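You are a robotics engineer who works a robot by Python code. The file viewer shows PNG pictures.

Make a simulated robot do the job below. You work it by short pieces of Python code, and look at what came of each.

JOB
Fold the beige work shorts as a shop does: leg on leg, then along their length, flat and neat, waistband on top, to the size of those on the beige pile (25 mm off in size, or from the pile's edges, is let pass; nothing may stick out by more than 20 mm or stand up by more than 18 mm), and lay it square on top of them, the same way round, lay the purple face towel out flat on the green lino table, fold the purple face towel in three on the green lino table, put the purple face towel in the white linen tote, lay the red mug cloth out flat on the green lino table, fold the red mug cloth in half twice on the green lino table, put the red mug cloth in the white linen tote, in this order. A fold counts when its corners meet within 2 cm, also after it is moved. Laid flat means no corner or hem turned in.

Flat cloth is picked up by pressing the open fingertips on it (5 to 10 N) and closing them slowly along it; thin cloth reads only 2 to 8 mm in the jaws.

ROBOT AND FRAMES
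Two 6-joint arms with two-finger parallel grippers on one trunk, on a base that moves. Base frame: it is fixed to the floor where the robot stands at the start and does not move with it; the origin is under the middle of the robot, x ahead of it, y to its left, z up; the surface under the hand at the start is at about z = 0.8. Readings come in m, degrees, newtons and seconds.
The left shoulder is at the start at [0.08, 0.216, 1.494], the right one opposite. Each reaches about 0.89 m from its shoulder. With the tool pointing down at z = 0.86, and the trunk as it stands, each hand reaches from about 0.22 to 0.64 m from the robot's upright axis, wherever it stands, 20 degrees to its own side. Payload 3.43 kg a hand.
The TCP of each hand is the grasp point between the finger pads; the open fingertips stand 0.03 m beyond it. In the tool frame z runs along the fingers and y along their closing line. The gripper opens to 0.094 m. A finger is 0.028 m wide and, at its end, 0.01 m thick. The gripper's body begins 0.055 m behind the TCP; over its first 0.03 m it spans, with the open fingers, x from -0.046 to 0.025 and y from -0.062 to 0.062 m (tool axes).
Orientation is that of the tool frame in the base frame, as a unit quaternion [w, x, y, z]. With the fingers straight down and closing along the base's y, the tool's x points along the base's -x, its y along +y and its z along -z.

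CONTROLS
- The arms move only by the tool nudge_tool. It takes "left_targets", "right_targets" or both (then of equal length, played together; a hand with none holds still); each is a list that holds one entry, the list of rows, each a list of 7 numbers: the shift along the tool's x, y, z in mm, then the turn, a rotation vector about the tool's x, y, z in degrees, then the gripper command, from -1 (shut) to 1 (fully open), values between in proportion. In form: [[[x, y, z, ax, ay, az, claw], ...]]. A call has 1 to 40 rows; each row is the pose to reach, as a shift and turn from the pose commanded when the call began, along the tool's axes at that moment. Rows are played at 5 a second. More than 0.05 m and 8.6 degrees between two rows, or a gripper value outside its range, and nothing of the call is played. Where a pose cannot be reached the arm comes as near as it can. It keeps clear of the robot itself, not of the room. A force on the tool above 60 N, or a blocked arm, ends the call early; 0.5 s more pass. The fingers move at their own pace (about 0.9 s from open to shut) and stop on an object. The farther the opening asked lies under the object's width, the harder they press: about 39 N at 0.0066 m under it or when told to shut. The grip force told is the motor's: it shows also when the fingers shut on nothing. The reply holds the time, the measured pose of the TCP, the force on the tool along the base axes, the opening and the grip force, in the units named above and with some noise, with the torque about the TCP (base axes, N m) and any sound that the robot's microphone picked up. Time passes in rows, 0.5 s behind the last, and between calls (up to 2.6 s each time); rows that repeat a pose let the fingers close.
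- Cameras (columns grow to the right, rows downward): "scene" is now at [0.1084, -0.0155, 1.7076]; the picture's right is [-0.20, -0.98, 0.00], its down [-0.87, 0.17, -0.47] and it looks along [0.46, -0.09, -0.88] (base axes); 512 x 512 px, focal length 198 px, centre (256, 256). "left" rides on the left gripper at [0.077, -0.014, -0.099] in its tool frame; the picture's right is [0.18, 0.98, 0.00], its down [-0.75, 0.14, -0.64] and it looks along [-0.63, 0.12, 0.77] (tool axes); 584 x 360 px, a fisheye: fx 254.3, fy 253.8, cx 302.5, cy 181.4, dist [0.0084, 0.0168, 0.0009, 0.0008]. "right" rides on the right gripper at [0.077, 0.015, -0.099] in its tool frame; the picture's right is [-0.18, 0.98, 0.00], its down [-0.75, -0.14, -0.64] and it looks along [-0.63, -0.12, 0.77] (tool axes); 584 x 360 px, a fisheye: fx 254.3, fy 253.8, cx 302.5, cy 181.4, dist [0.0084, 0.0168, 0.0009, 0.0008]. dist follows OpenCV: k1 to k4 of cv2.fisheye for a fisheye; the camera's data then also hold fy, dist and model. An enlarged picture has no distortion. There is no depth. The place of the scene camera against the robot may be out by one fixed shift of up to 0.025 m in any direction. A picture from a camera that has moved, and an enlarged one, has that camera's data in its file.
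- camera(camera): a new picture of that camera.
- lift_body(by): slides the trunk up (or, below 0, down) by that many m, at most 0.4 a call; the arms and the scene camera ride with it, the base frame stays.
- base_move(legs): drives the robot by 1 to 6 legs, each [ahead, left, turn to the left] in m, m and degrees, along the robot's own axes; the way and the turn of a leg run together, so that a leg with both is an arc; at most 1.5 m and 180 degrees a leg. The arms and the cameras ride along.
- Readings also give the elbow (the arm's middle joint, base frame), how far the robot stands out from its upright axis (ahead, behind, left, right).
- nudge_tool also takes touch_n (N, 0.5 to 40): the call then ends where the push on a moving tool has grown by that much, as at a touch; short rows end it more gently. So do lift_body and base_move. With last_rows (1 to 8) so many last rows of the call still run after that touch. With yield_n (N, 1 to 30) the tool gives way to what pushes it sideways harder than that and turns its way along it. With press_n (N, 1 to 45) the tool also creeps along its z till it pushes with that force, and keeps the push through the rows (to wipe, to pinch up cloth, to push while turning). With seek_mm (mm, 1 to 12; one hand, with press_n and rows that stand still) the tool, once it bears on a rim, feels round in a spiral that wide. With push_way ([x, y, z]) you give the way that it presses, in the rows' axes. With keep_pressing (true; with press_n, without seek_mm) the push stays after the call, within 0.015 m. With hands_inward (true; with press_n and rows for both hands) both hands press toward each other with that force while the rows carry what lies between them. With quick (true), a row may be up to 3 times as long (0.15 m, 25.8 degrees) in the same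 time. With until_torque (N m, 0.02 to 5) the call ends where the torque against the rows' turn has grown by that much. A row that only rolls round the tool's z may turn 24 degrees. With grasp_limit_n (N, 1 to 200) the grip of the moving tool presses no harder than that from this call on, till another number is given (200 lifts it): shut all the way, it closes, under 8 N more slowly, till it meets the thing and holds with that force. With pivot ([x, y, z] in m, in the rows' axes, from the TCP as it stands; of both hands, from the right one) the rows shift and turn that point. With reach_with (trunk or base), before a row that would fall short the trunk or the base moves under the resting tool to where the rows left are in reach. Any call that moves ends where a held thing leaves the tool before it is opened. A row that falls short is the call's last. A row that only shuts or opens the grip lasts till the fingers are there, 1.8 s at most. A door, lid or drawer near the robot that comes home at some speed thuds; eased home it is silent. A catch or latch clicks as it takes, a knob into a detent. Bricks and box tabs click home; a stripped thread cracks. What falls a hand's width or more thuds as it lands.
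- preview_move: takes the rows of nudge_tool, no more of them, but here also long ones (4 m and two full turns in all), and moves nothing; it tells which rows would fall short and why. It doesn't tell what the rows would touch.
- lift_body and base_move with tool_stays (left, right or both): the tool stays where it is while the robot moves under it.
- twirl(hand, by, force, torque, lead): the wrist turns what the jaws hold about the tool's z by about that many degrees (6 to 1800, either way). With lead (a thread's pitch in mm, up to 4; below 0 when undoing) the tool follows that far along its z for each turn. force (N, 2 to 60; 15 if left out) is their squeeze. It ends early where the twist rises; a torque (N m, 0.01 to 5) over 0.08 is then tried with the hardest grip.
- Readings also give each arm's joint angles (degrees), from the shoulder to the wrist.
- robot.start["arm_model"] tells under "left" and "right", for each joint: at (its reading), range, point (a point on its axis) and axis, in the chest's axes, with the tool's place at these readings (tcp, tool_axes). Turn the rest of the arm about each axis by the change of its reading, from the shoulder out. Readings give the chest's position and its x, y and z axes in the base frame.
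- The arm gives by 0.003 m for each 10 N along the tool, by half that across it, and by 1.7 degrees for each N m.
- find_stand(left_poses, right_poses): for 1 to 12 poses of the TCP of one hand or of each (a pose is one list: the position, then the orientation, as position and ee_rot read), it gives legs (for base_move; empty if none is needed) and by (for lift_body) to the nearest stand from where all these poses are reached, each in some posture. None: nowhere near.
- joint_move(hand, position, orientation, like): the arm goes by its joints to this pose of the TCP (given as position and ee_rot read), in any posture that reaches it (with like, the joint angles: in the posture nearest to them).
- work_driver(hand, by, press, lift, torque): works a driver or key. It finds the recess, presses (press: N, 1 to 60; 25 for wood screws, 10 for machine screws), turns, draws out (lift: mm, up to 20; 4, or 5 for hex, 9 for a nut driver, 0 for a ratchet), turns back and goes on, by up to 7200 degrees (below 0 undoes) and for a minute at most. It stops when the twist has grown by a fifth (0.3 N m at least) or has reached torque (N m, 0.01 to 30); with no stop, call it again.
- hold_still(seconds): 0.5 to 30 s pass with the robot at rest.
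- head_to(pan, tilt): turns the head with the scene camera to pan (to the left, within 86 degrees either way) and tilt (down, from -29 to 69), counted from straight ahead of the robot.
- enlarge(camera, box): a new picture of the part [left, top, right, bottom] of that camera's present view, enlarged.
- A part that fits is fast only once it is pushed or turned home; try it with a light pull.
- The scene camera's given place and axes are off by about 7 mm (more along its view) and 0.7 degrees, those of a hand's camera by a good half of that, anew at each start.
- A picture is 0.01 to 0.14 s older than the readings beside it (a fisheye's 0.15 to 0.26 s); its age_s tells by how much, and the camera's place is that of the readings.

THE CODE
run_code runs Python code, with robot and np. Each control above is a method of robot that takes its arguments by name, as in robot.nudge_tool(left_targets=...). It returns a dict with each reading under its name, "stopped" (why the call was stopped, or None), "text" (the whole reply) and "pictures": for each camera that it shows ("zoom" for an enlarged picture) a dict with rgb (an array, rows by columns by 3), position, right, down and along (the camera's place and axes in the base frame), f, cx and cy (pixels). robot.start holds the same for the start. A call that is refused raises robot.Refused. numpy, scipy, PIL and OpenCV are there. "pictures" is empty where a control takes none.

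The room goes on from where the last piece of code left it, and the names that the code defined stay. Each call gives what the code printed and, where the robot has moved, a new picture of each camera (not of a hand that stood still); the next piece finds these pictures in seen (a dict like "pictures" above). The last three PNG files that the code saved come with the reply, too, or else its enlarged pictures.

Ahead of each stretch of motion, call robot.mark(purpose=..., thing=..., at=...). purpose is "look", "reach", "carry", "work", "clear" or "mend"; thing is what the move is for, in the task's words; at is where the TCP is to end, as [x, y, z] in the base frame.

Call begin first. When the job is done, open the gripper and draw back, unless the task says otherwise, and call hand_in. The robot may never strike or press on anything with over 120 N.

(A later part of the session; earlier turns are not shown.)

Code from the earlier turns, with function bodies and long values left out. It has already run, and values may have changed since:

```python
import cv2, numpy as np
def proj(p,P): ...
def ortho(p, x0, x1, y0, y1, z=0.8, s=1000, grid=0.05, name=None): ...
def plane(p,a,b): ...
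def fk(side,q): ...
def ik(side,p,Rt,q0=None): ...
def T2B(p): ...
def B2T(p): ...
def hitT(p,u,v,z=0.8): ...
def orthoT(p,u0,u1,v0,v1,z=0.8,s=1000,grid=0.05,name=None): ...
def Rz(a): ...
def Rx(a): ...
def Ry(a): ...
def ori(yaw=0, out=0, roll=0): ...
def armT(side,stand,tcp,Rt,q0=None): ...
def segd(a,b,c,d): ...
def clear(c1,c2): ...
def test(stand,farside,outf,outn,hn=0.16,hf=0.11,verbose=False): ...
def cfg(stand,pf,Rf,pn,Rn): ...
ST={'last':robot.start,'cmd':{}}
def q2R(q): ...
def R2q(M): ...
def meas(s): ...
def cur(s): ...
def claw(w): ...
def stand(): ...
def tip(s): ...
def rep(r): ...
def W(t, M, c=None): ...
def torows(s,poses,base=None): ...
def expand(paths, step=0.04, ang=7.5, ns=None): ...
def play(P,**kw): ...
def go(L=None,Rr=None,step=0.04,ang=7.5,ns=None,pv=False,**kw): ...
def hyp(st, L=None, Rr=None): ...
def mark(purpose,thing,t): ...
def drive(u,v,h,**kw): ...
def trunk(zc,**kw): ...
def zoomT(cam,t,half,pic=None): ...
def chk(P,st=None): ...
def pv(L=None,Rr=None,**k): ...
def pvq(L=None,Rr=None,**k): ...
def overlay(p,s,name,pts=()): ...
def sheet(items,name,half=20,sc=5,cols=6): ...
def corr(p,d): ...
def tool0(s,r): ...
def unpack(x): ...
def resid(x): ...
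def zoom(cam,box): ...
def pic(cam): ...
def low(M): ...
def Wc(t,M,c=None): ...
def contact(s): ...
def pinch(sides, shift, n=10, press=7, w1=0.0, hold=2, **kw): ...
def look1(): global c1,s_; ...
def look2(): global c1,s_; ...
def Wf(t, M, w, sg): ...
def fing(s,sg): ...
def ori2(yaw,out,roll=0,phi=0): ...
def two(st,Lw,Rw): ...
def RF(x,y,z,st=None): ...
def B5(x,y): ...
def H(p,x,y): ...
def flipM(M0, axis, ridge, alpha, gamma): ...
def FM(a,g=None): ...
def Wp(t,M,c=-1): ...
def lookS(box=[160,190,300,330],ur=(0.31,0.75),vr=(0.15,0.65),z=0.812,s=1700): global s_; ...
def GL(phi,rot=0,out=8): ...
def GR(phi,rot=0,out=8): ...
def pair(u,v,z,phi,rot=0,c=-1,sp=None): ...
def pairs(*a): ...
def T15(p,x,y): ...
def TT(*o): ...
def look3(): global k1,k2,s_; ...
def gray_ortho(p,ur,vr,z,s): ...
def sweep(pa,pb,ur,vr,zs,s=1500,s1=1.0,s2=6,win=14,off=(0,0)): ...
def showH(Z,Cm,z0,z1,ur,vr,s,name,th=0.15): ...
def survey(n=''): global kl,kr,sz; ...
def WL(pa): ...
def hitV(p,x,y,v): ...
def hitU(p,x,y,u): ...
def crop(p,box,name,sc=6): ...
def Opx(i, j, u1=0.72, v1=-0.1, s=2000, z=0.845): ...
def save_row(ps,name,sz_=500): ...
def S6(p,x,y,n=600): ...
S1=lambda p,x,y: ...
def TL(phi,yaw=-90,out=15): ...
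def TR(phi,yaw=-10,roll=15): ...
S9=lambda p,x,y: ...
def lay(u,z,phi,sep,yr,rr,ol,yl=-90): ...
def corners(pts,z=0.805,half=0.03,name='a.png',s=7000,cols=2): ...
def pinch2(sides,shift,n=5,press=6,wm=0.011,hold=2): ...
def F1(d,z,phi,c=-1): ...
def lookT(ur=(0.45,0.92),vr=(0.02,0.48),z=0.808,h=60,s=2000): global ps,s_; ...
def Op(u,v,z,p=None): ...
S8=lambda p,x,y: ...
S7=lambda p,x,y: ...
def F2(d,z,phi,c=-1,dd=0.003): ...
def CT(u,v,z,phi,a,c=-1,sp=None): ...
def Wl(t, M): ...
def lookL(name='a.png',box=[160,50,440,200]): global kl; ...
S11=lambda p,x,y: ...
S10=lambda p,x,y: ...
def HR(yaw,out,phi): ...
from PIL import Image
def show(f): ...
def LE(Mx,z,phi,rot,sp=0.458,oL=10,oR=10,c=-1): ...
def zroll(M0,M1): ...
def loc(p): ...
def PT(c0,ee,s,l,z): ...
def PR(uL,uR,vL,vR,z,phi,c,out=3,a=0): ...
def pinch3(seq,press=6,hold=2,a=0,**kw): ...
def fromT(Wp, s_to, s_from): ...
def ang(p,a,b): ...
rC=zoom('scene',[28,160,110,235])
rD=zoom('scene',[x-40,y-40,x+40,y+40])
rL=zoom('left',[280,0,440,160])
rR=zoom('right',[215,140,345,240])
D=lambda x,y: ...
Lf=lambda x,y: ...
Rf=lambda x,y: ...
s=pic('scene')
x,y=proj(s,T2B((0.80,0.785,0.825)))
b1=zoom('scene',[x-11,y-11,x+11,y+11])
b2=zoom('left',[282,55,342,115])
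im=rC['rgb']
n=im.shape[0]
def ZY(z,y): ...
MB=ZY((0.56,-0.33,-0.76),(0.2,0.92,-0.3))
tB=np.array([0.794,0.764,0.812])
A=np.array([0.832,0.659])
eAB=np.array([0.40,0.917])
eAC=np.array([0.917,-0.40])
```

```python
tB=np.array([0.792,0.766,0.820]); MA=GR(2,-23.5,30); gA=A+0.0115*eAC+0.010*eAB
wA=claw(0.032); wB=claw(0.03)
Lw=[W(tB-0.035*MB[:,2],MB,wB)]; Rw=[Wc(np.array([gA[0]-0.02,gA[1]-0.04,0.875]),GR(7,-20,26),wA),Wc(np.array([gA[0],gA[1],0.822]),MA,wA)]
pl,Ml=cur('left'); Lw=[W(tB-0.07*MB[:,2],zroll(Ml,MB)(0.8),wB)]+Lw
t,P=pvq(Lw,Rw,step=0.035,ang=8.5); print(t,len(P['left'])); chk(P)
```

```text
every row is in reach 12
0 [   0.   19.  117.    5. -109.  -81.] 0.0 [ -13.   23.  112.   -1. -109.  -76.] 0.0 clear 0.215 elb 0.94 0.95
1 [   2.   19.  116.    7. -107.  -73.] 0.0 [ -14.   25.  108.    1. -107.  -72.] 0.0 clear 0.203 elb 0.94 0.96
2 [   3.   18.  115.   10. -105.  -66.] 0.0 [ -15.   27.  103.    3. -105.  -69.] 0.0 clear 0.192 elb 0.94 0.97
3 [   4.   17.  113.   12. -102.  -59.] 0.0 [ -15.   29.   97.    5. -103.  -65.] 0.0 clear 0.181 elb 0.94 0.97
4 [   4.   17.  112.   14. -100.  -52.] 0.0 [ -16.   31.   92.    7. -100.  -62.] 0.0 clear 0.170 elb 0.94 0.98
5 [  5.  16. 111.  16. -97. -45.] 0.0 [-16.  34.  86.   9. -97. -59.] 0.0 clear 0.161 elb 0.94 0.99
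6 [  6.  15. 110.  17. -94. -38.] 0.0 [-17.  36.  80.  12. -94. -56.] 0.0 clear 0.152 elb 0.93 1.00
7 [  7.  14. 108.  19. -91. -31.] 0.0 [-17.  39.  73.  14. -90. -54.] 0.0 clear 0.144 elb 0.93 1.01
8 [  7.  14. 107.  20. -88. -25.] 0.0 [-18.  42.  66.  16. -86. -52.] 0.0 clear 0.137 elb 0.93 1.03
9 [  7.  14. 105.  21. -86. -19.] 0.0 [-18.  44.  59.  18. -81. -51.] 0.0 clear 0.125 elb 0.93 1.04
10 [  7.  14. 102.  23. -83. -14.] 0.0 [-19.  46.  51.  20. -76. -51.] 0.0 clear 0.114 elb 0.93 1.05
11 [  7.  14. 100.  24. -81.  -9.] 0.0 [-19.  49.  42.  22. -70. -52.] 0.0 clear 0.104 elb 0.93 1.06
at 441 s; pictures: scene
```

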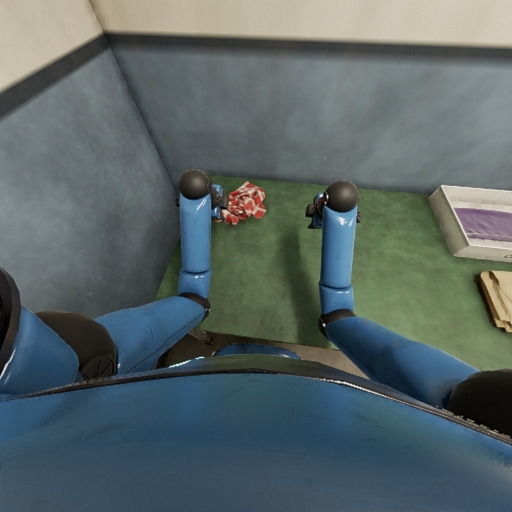

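```python
mark('reach','red mug cloth',W(tB,MB)[0])
r=play(P,grasp_limit_n=200)
zl=zoom('left',[220,20,400,200]); zr=zoom('right',[220,20,400,200]); save_row([zl,zr],'b.png',1000)
```

```text
t 444.9 stopped: None | stand [ 0.135  0.587 -0.011  1.273]
  left tip [0.772 0.779 0.847] F [ 1.   0.1 -0.2] w 0.0307 g 0.1 q [7.3, 14.0, 0.0, 99.9, 23.9, -80.5, -9.7]
  right tip [0.852 0.675 0.828] F [ 0.9  2.2 -0.4] w 0.031 g 0.0 q [-18.9, 48.8, 0.0, 42.3, 21.7, -69.7, -51.9]
   left joints allow a turn about the tool's z of: [160.0, -180.0] / right joints allow a turn about the tool's z of: [220.0, -120.0]
at 445 s; pictures: scene, right, left, b.png
```

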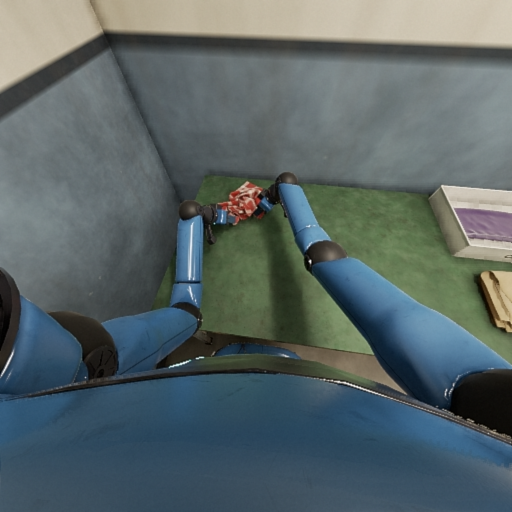

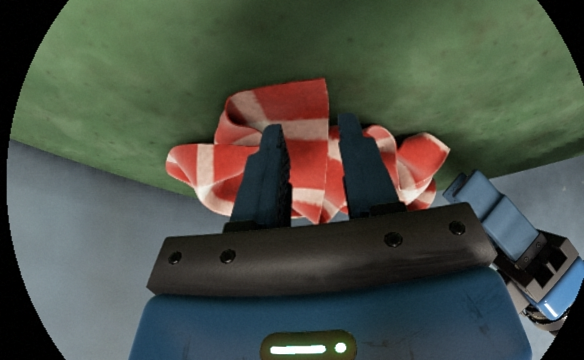

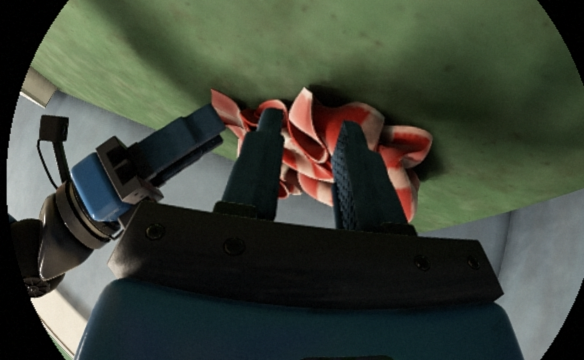

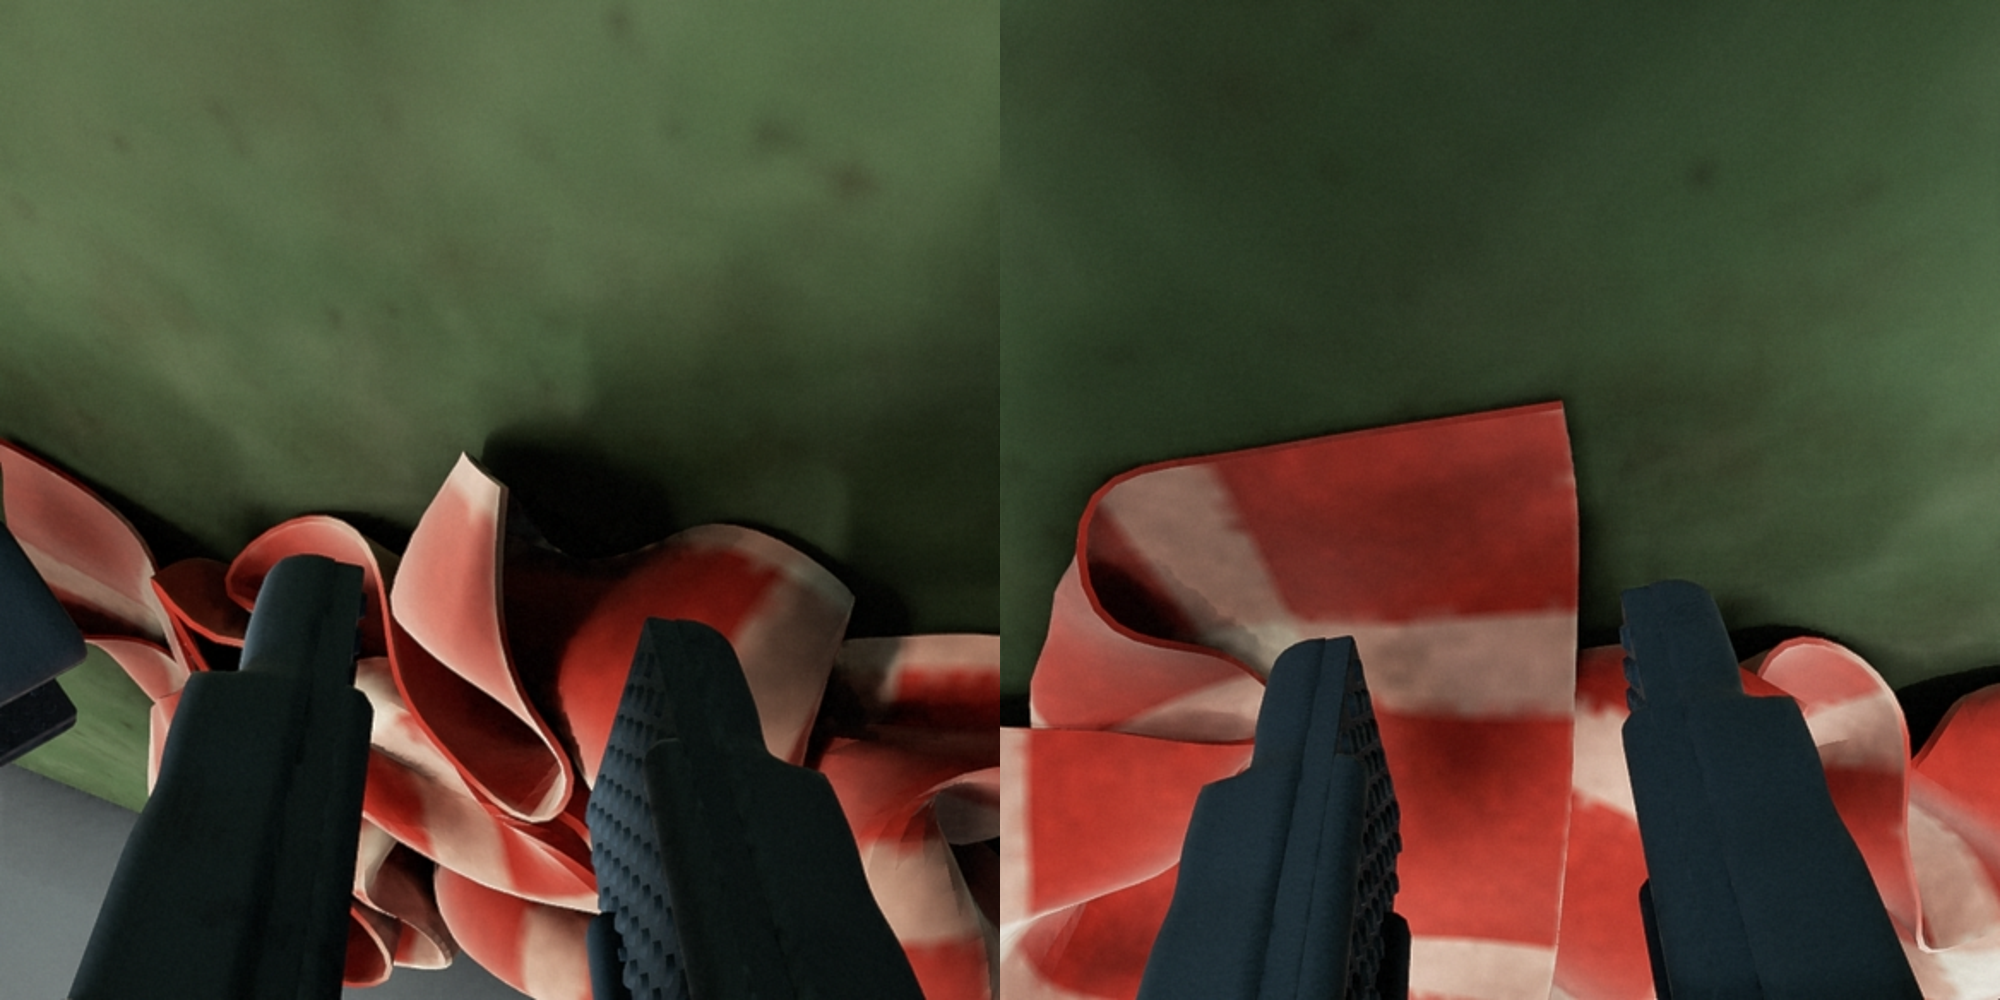

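```python
print('A',hitT(*S6(zr,563,405,1000),0.802),'edge',hitT(*S6(zr,578,520,1000),0.803),'AC',hitT(*S6(zr,200,460,1000),0.802))
print('A tri',TT(S6(zr,563,405,1000),D(919,820),Lf(263,1303)))
print('B',TT(S6(zl,504,487,1000),D(504,908),Lf(127,832)),'e2',TT(S6(zl,463,452,1000),D(560,905)),'e1',TT(S6(zl,500,620,1000),D(485,820)))
print([fing('right',k) for k in (1,-1)])
for nm,pt in [('tB',tB),('tB+x',tB+0.014*MB[:,0]),('tB-x',tB-0.014*MB[:,0])]: print(nm,pt,np.array(proj(zl,T2B(pt)))*1000/584)
```

```text
A [0.832 0.659 0.802] edge [0.839 0.677 0.803] AC [0.872 0.641 0.802]
A tri (array([0.832, 0.658, 0.802]), [[-5.1, 0.6], [-1.5, -0.1], [-1.7, 1.3]])
B (array([0.773, 0.77 , 0.817]), [[0.9, 3.1], [0.8, 0.5], [-0.7, -0.5]]) e2 (array([0.787, 0.758, 0.803]), [[-0.1, -0.5], [0.0, -0.1]]) e1 (array([0.793, 0.776, 0.828]), [[8.0, 16.8], [4.4, 5.1]])
[array([0.833, 0.67 , 0.821]), array([0.861, 0.657, 0.822])]
tB [0.792 0.766 0.82 ] [470.477 579.914]
tB+x [0.781 0.766 0.812] [489.619 483.901]
tB-x [0.803 0.766 0.828] [453.255 666.296]
at 445 s; pictures: none, as the robot has not moved
```

```python
tB=np.array([0.793,0.766,0.8185])
Lw=[W(tB,MB,wB),W(tB,MB,-1)]; Rw=[Wc(np.array([gA[0],gA[1],0.810]),MA,wA),Wc(np.array([gA[0],gA[1],0.806]),MA,wA)]
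t,P=pvq(Lw,Rw,ns=[3,1]); print(t)
r=play(P)
t,P=pvq(None,[Wc(np.array([gA[0],gA[1],0.796]),MA,wA)],ns=[3]); print(t)
r=play(P,touch_n=6)
print([fing('right',k) for k in (1,-1)])
zl=zoom('left',[240,40,380,180]); zr=zoom('right',[220,40,380,200]); save_row([zl,zr],'b.png',1000)
```

```text
every row is in reach
t 446.3 stopped: None | stand [ 0.135  0.587 -0.011  1.273]
  left tip [0.793 0.767 0.818] F [-0.7 -0.9  1.3] w 0.002 g 39.3 q [5.4, 15.9, 0.0, 92.0, 23.4, -74.4, -10.5]
  right tip [0.852 0.675 0.812] F [1.5 1.2 0.5] w 0.031 g 0.0 q [-18.9, 49.7, 0.0, 37.7, 22.3, -66.3, -53.4]
   left joints allow a turn about the tool's z of: [160.0, -180.0] / right joints allow a turn about the tool's z of: [220.0, -110.0]
every row is in reach
t 447.6 stopped: stopped in row 3 (right hand): the force on the tool changed by as much as was asked; the commanded pose now lies on the row's line, as far along as the tool got | stand [ 0.135  0.587 -0.011  1.273]
  left tip [0.793 0.767 0.818] F [-0.7  0.3  0.2] w 0.002 g 39.2 q [5.5, 15.9, 0.0, 92.0, 23.4, -74.4, -10.5]
  right tip [0.852 0.675 0.808] F [0.9 1.8 1.2] w 0.031 g 0.1 q [-18.9, 50.1, 0.0, 36.3, 22.5, -65.3, -53.8]
   right joints allow a turn about the tool's z of: [220.0, -110.0] / stopped in row 3 (right hand): the force on the tool changed by as much as was asked; the commanded pose now lies on the row's line, as far along as the tool got
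[array([0.834, 0.67 , 0.801]), array([0.862, 0.658, 0.802])]
at 448 s; pictures: scene, right, left, b.png
```

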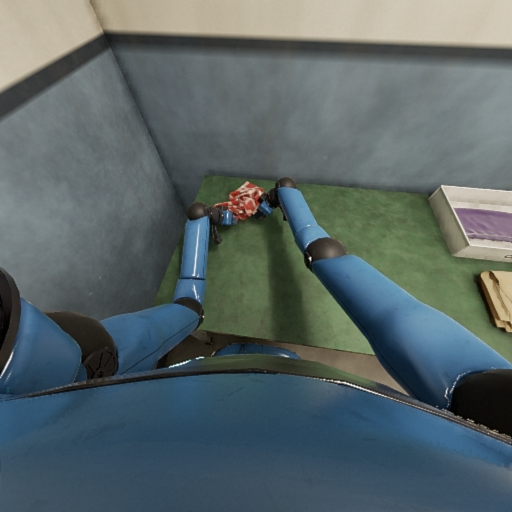

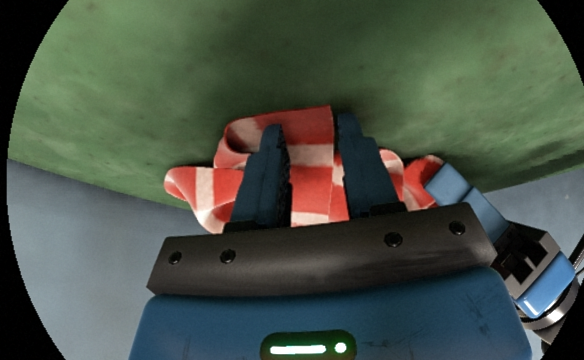

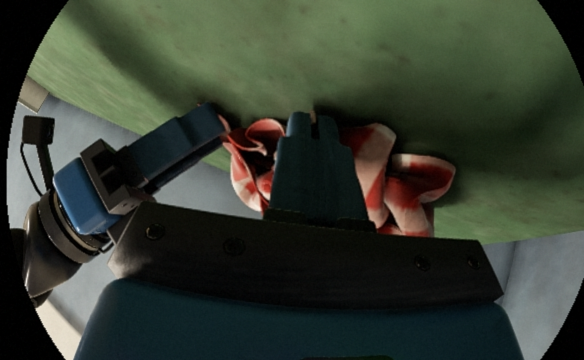

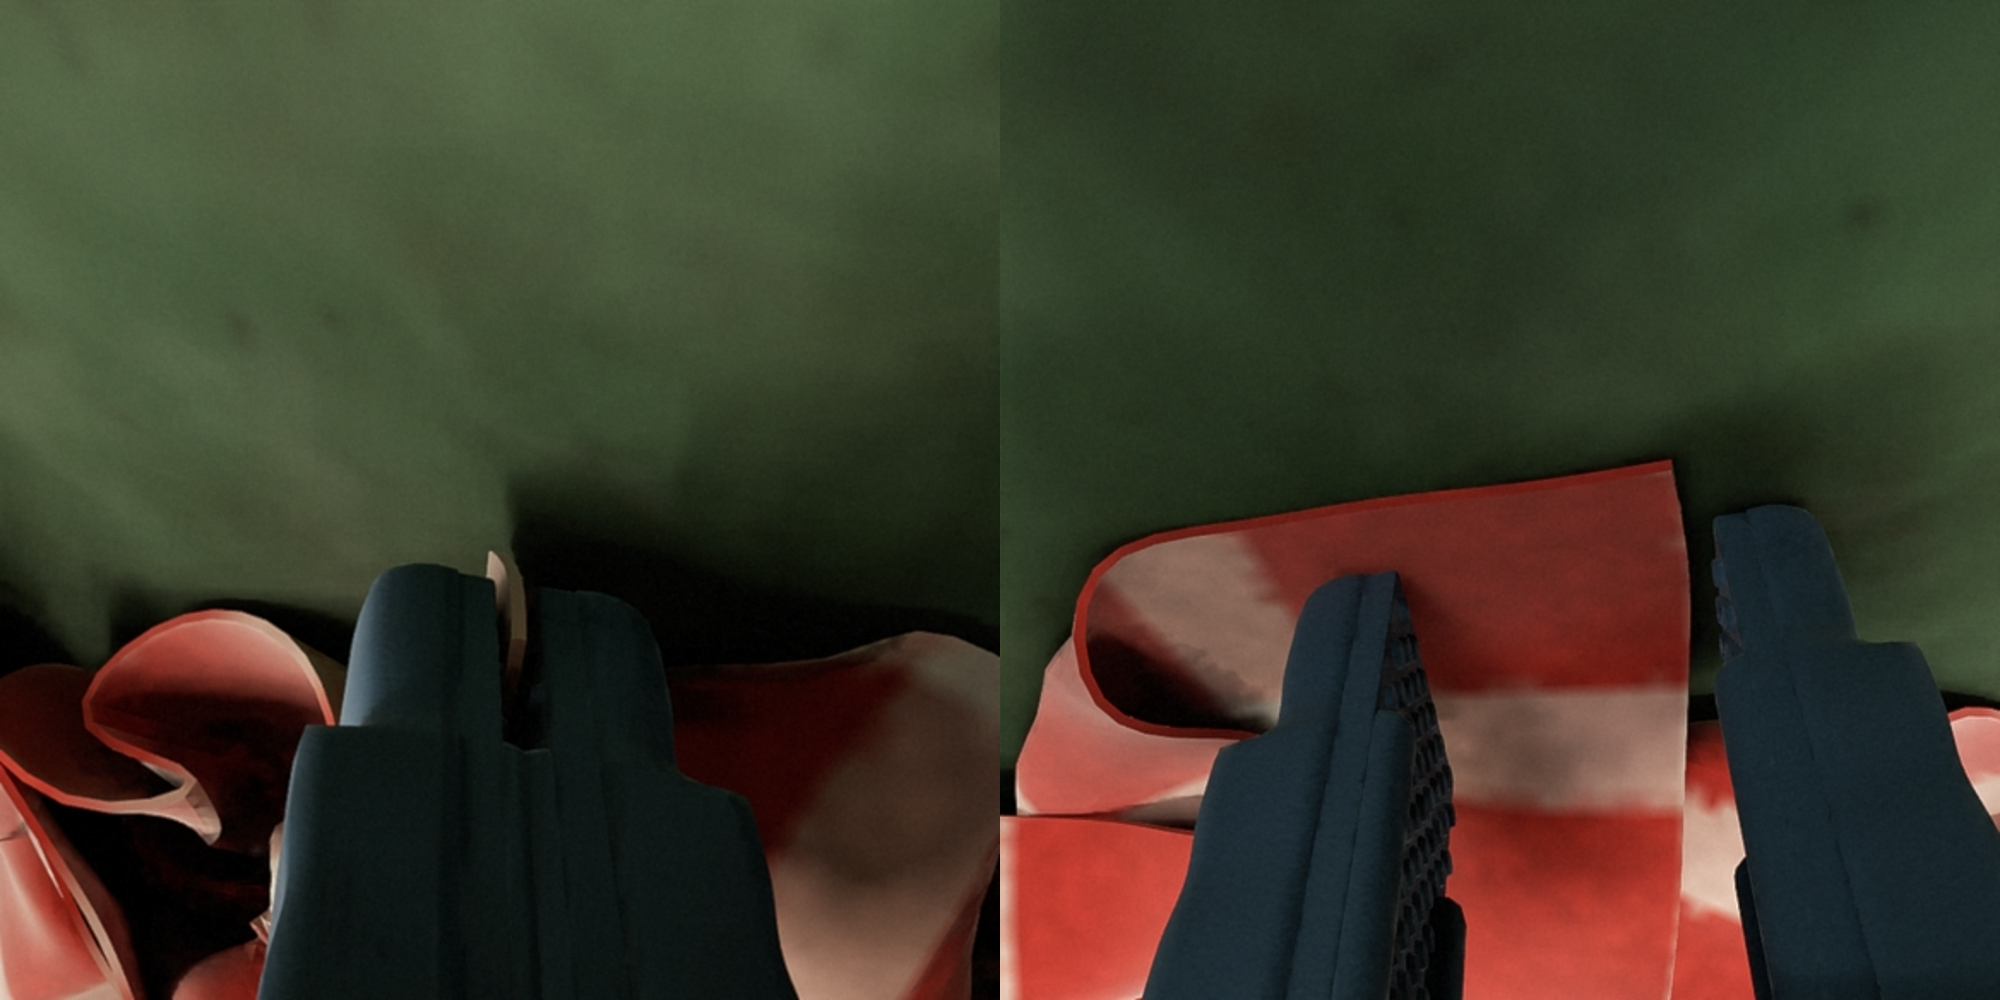

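```python
def pinchE(sides,sg,w0,n=5,press=6,wm=0.011,hold=2,vert=False,**kw):
    # close with the inner finger standing still; sg: +1 if the inner finger is on the tool's +y side
    P={}
    for s in sides:
        p,M=cur(s); rows=[]
        for w_ in list(np.linspace(w0,wm,n+1)[1:])+[None]:
            sh=(w0-(0.002 if w_ is None else w_))/2
            rows.append((p+sg[s]*sh*M[:,1],M,-1 if w_ is None else claw(w_)))
        P[s]=rows+[rows[-1]]*hold
    if vert: kw['push_way']=[float(x) for x in cur(sides[0])[1].T@np.array([0,0,-1.])]
    return play(P,press_n=press,**kw)
mark('work','red mug cloth',cur('right')[0])
r=pinchE(('right',),{'right':-1},0.031,n=4,vert=True)
zr=zoom('right',[230,50,380,190]); s=pic('scene'); za=zoom('scene',[215,175,285,235]); save_row([za,zr],'b.png',900)
```

```text
t 449.5 stopped: None | stand [ 0.134  0.587 -0.011  1.273]
  left tip [0.792 0.767 0.819] F [-1.  -1.1 -1.8] w 0.002 g 39.1 q [5.5, 15.9, 0.0, 92.0, 23.4, -74.4, -10.5]
  right tip [0.866 0.668 0.809] F [1.1 1.  6.1] w 0.0026 g 11.3 q [-17.8, 56.1, 0.0, 24.0, 24.3, -60.1, -57.8]
   right joints allow a turn about the tool's z of: [230.0, -110.0]
at 449 s; pictures: scene, right, b.png
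```

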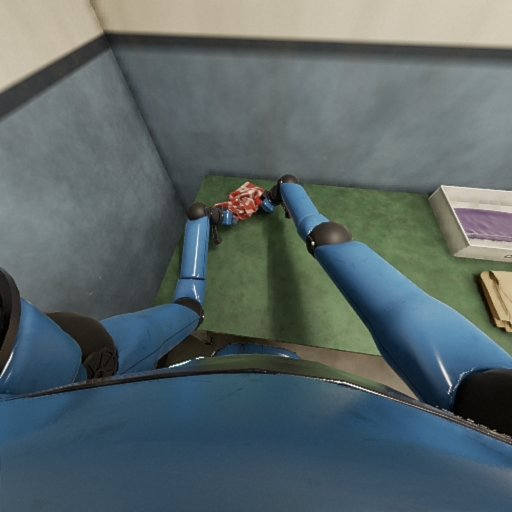

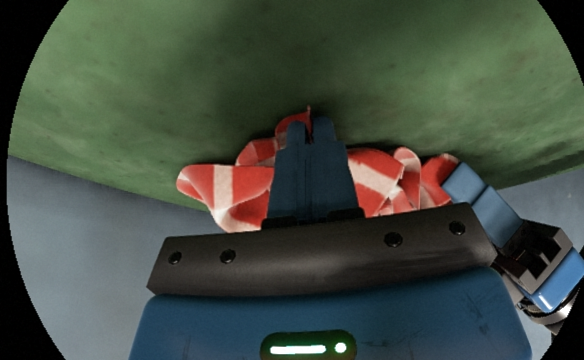

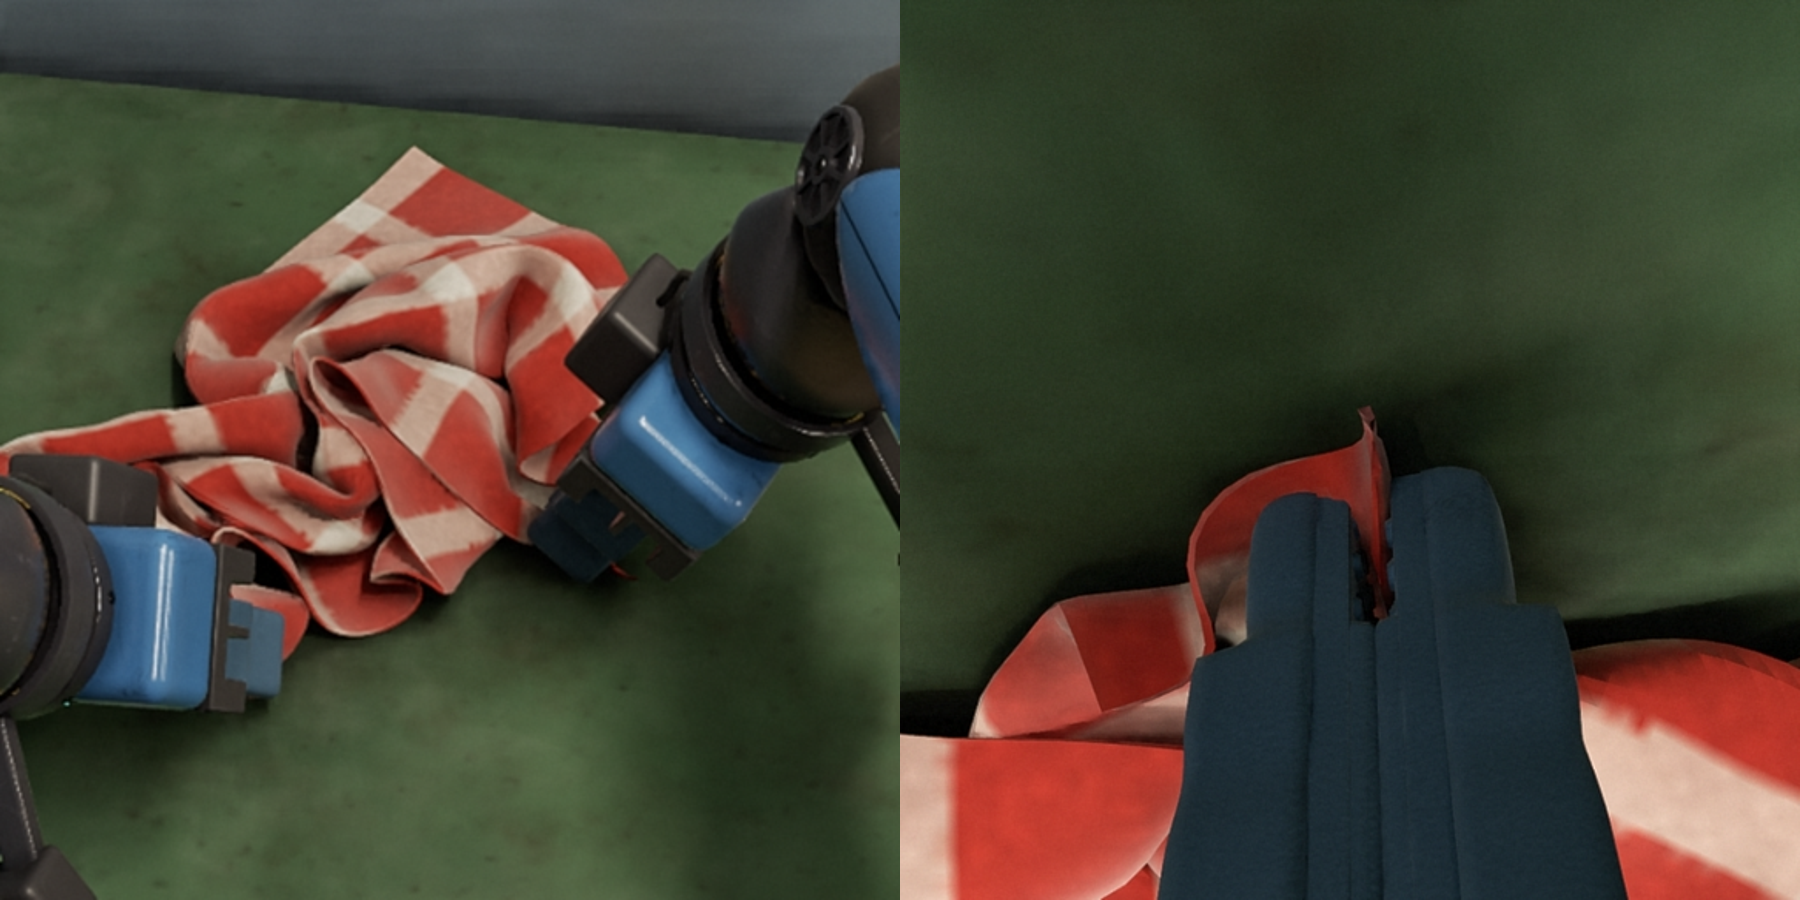

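```python
def RC(u,v,z,phi,sp,c=-1,oL=-5,oR=25,a=0):
    e=Rz(a)@np.array([0,1.,0]); c0=np.array([u,v,z])
    return W(c0+e*sp/2,GL(phi,a,oL),c),W(c0-e*sp/2,GR(phi,a,oR),c)
pl,Ml=cur('left'); pr,Mr=cur('right'); La,Ra=RC(0.80,0.60,1.08,55,0.30)
fl=zroll(Ml,La[1]); fr=zroll(Mr,Ra[1])
Lw=[W(np.array([0.785,0.77,0.87]),fl(0.2),-1),W(np.array([0.79,0.765,0.97]),fl(0.6),-1),La]
Rw=[W(np.array([0.845,0.645,0.865]),fr(0.2),-1),W(np.array([0.82,0.56,0.97]),fr(0.6),-1),Ra]
t,P=pvq(Lw,Rw,step=0.035,ang=8.5); print(t,len(P['left'])); chk(P)
```

```text
every row is in reach 13
0 [  5.  15.  96.  21. -76. -14.] 0.0 [-18.  47.  44.  22. -68. -56.] 0.0 clear 0.099 elb 0.93 1.06
1 [  4.  15.  99.  19. -77. -19.] 0.0 [-17.  43.  56.  21. -73. -56.] 0.0 clear 0.103 elb 0.93 1.03
2 [  4.  14. 103.  17. -78. -23.] 0.0 [-17.  39.  65.  20. -75. -58.] 0.0 clear 0.107 elb 0.93 1.02
3 [  2.  15. 106.  14. -80. -28.] 0.0 [-16.  36.  73.  20. -78. -60.] 0.0 clear 0.115 elb 0.93 1.00
4 [  1.  15. 108.  11. -82. -33.] 0.0 [-14.  34.  81.  19. -80. -63.] 0.0 clear 0.125 elb 0.93 0.99
5 [ -0.  16. 111.   8. -83. -39.] 0.0 [-13.  31.  87.  19. -82. -66.] 0.0 clear 0.135 elb 0.94 0.98
6 [ -1.  17. 113.   5. -84. -45.] 0.0 [-12.  30.  93.  20. -83. -70.] 0.0 clear 0.146 elb 0.94 0.98
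7 [ -2.  18. 115.   3. -85. -51.] 0.0 [-10.  28.  98.  21. -85. -73.] 0.0 clear 0.158 elb 0.94 0.97
8 [ -4.  20. 116.  -1. -87. -57.] 0.0 [ -8.  27. 103.  21. -86. -77.] 0.0 clear 0.171 elb 0.94 0.97
9 [ -6.  21. 118.  -4. -89. -64.] 0.0 [ -5.  27. 107.  22. -87. -80.] 0.0 clear 0.185 elb 0.95 0.97
10 [ -8.  23. 119.  -8. -91. -70.] 0.0 [ -3.  27. 111.  23. -88. -84.] 0.0 clear 0.199 elb 0.96 0.97
11 [ -9.  25. 119. -11. -92. -77.] 0.0 [ -0.  27. 114.  25. -89. -88.] 0.0 clear 0.215 elb 0.96 0.97
12 [-10.  27. 120. -14. -93. -85.] 0.0 [  3.  27. 117.  27. -90. -92.] 0.0 clear 0.230 elb 0.97 0.97
at 449 s; pictures: scene
```

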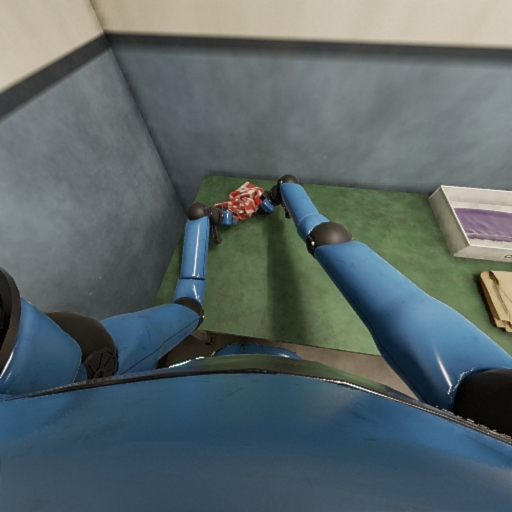

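```python
mark('work','red mug cloth',La[0]+np.array([0,0,0.19]))
r=play(P)
if r['right_gripper_width']>0.0012 and r['left_gripper_width']>0.0012 and not r['stopped']:
    r=trunk(1.46)
s=pic('scene'); za=zoom('scene',[195,130,345,280]); save_row([za],'a.png',1100)
```

```text
t 452.7 stopped: None | stand [ 0.135  0.587 -0.011  1.273]
  left tip [0.799 0.751 1.08 ] F [-2.9 -0.8 -2.1] w 0.002 g 38.7 q [-10.5, 26.9, 0.0, 120.6, -13.7, -93.3, -84.5]
  right tip [0.8   0.451 1.078] F [ 1.3  0.  -0.3] w 0.0026 g 11.7 q [2.6, 26.4, 0.0, 117.7, 26.9, -89.9, -91.5]
   left joints allow a turn about the tool's z of: [80.0, -250.0] / right joints allow a turn about the tool's z of: [260.0, -80.0]
t 455.6 stopped: None | stand [ 0.135  0.586 -0.011  1.459]
  left tip [0.799 0.751 1.266] F [-2.  -2.4 -1.5] w 0.002 g 39.1 q [-10.4, 26.9, 0.0, 120.5, -13.6, -93.3, -84.5]
  right tip [0.8   0.451 1.264] F [ 1.7  1.3 -0.3] w 0.0026 g 11.2 q [2.6, 26.4, 0.0, 117.7, 27.0, -89.9, -91.5]
at 456 s; pictures: scene, right, left, a.png
```

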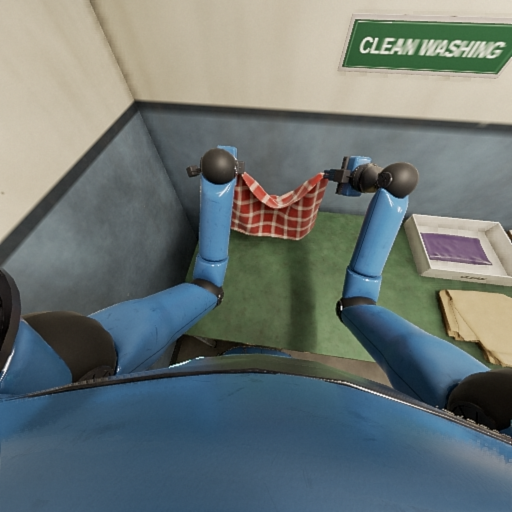

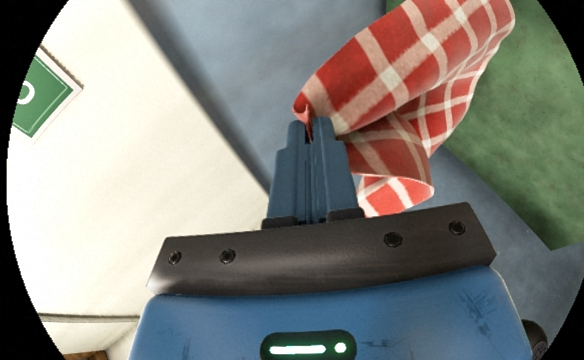

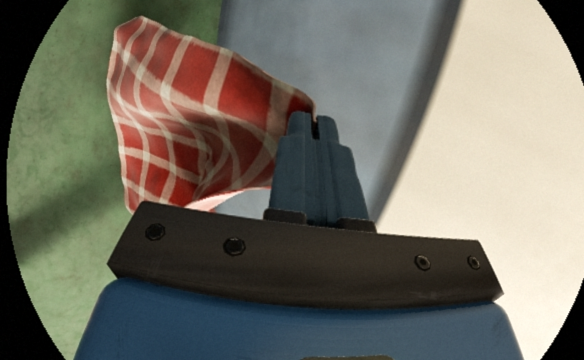

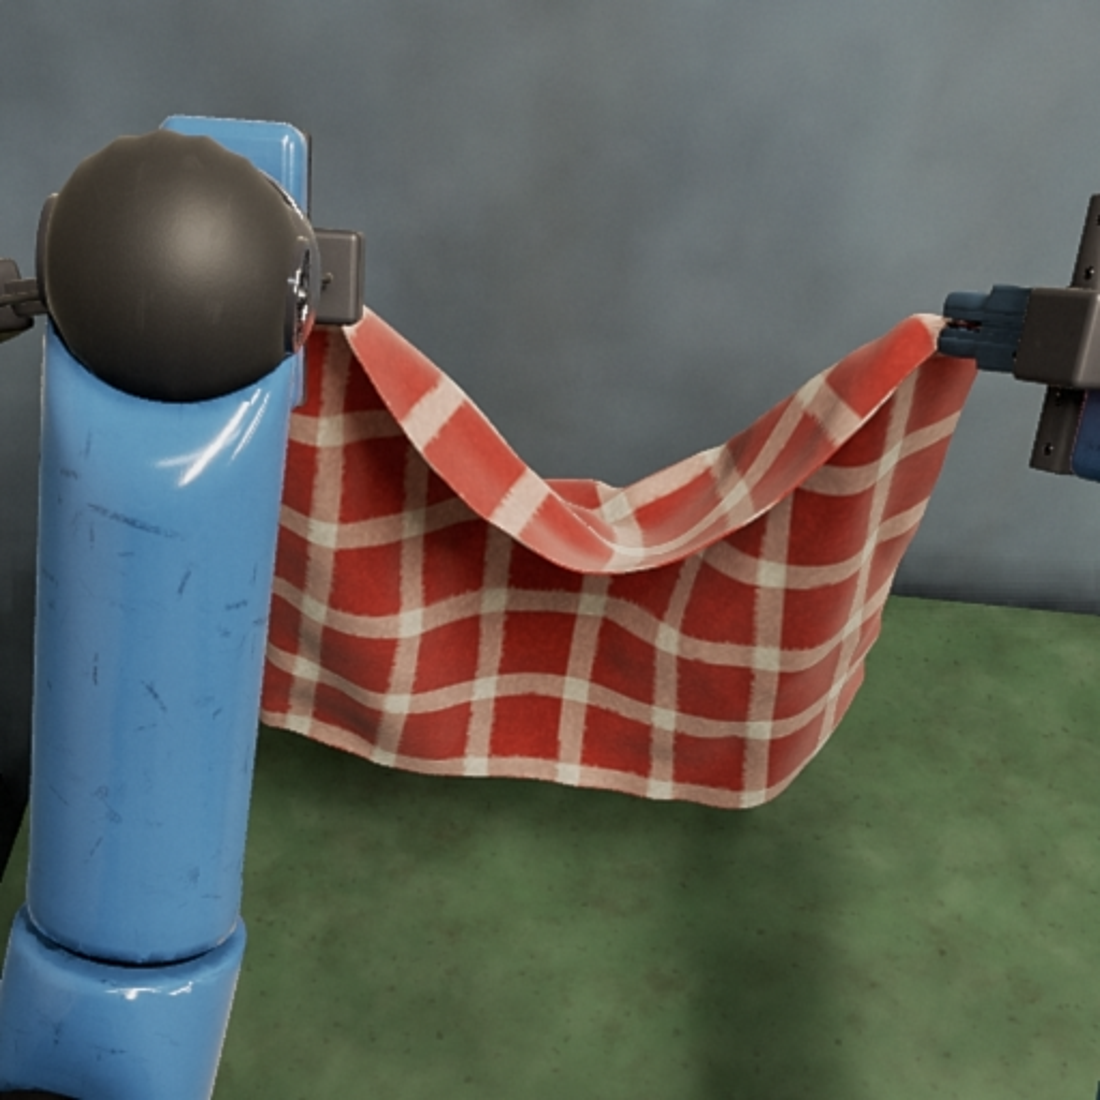

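```python
def hitU(p,x,y,u):
    a=hitT(p,x,y,0.8); o=B2T(p['position']); return o+(a-o)*(u-o[0])/(a[0]-o[0])
Za=lambda x,y:S6(za,x,y,1100)
for u in (0.79,0.82):
    pts=np.array([hitU(*Za(x,y),u) for x,y in [(297,722),(383,757),(476,767),(567,774),(660,788),(755,797)]]); print(u,pts,np.linalg.norm(np.diff(pts,axis=0),axis=1))
    pts=np.array([hitU(*Za(x,y),u) for x,y in [(327,430),(322,533),(313,610),(305,668),(297,722)]]); print(pts,np.linalg.norm(np.diff(pts,axis=0),axis=1))
print('A band',hitT(*D(985,727),0.802),hitT(*D(1003,692),0.804),hitT(*D(822,765),0.803),hitT(*D(793,722),0.806))
print('C',[hitT(*D(x,y),0.803) for x,y in [(720,261),(756,284),(858,337),(660,322),(625,343)]])
zl=zoom('left',[90,0,330,230]); zr=zoom('right',[290,0,530,230]); save_row([zl,zr],'b.png',900)
```

```text
0.79 [[0.79  0.767 0.956]
 [0.79  0.714 0.928]
 [0.79  0.654 0.927]
 [0.79  0.596 0.928]
 [0.79  0.537 0.922]
 [0.79  0.477 0.922]] [0.06  0.06  0.058 0.06  0.06 ]
[[0.79  0.729 1.189]
 [0.79  0.737 1.12 ]
 [0.79  0.747 1.06 ]
 [0.79  0.757 1.009]
 [0.79  0.767 0.956]] [0.069 0.061 0.052 0.054]
0.82 [[0.82  0.776 0.917]
 [0.82  0.72  0.887]
 [0.82  0.657 0.886]
 [0.82  0.596 0.887]
 [0.82  0.534 0.881]
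 [0.82  0.471 0.881]] [0.063 0.063 0.061 0.063 0.063]
[[0.82  0.736 1.162]
 [0.82  0.745 1.09 ]
 [0.82  0.755 1.026]
 [0.82  0.765 0.973]
 [0.82  0.776 0.917]] [0.073 0.064 0.055 0.057]
A band [0.872 0.641 0.802] [0.885 0.636 0.804] [0.85  0.688 0.803] [0.863 0.699 0.806]
C [array([1.071, 0.751, 0.803]), array([1.06 , 0.737, 0.803]), array([1.038, 0.7  , 0.803]), array([1.038, 0.767, 0.803]), array([1.027, 0.777, 0.803])]
at 458 s; pictures: b.png
```

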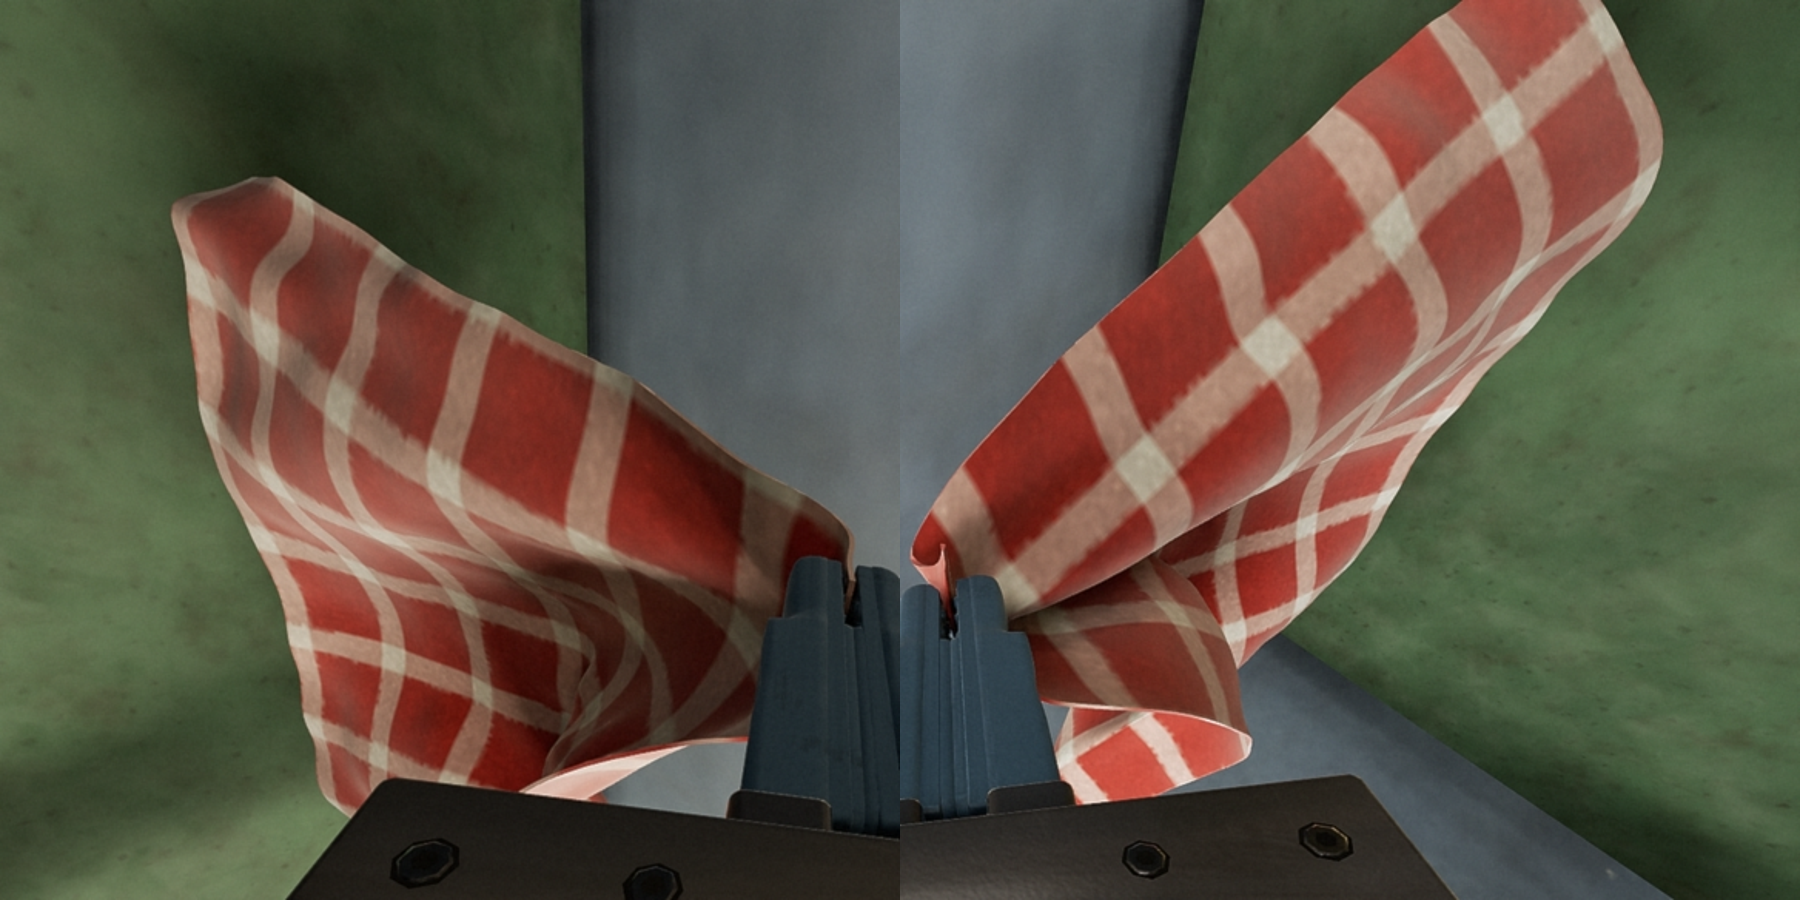

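```python
La,Ra=RC(0.765,0.585,1.25,54,0.412)
t,P=pvq([La],[Ra],step=0.016); print(t,len(P['left']))
mark('work','red mug cloth',La[0]-np.array([0,0,0.06]))
r=play(P); r=trunk(1.40)
s=pic('scene'); za=zoom('scene',[185,130,365,290]); save_row([za],'a.png',1100)
zl=zoom('left',[90,0,330,230]); zr=zoom('right',[290,0,530,230]); save_row([zl,zr],'b.png',900)
```

```text
every row is in reach 6
t 459.9 stopped: None | stand [ 0.135  0.586 -0.011  1.46 ]
  left tip [0.765 0.791 1.25 ] F [-1.9 -1.9 -0.8] w 0.002 g 39.0 q [-4.9, 21.0, 0.0, 127.7, -8.9, -94.6, -88.1]
  right tip [0.765 0.379 1.252] F [ 2.   2.  -0.3] w 0.0026 g 11.4 q [13.7, 22.9, 0.0, 121.6, 36.0, -94.7, -96.7]
   left joints allow a turn about the tool's z of: [80.0, -260.0] / right joints allow a turn about the tool's z of: [270.0, -70.0]
t 461.3 stopped: None | stand [ 0.135  0.587 -0.011  1.4  ]
  left tip [0.765 0.792 1.192] F [-1.2 -2.4 -2.6] w 0.002 g 39.0 q [-4.9, 21.1, 0.0, 127.7, -8.9, -94.7, -88.1]
  right tip [0.765 0.379 1.192] F [ 1.8  3.3 -0.7] w 0.0026 g 11.0 q [13.6, 23.0, 0.0, 121.6, 35.9, -94.7, -96.7]
at 462 s; pictures: scene, right, left, a.png, b.png
```

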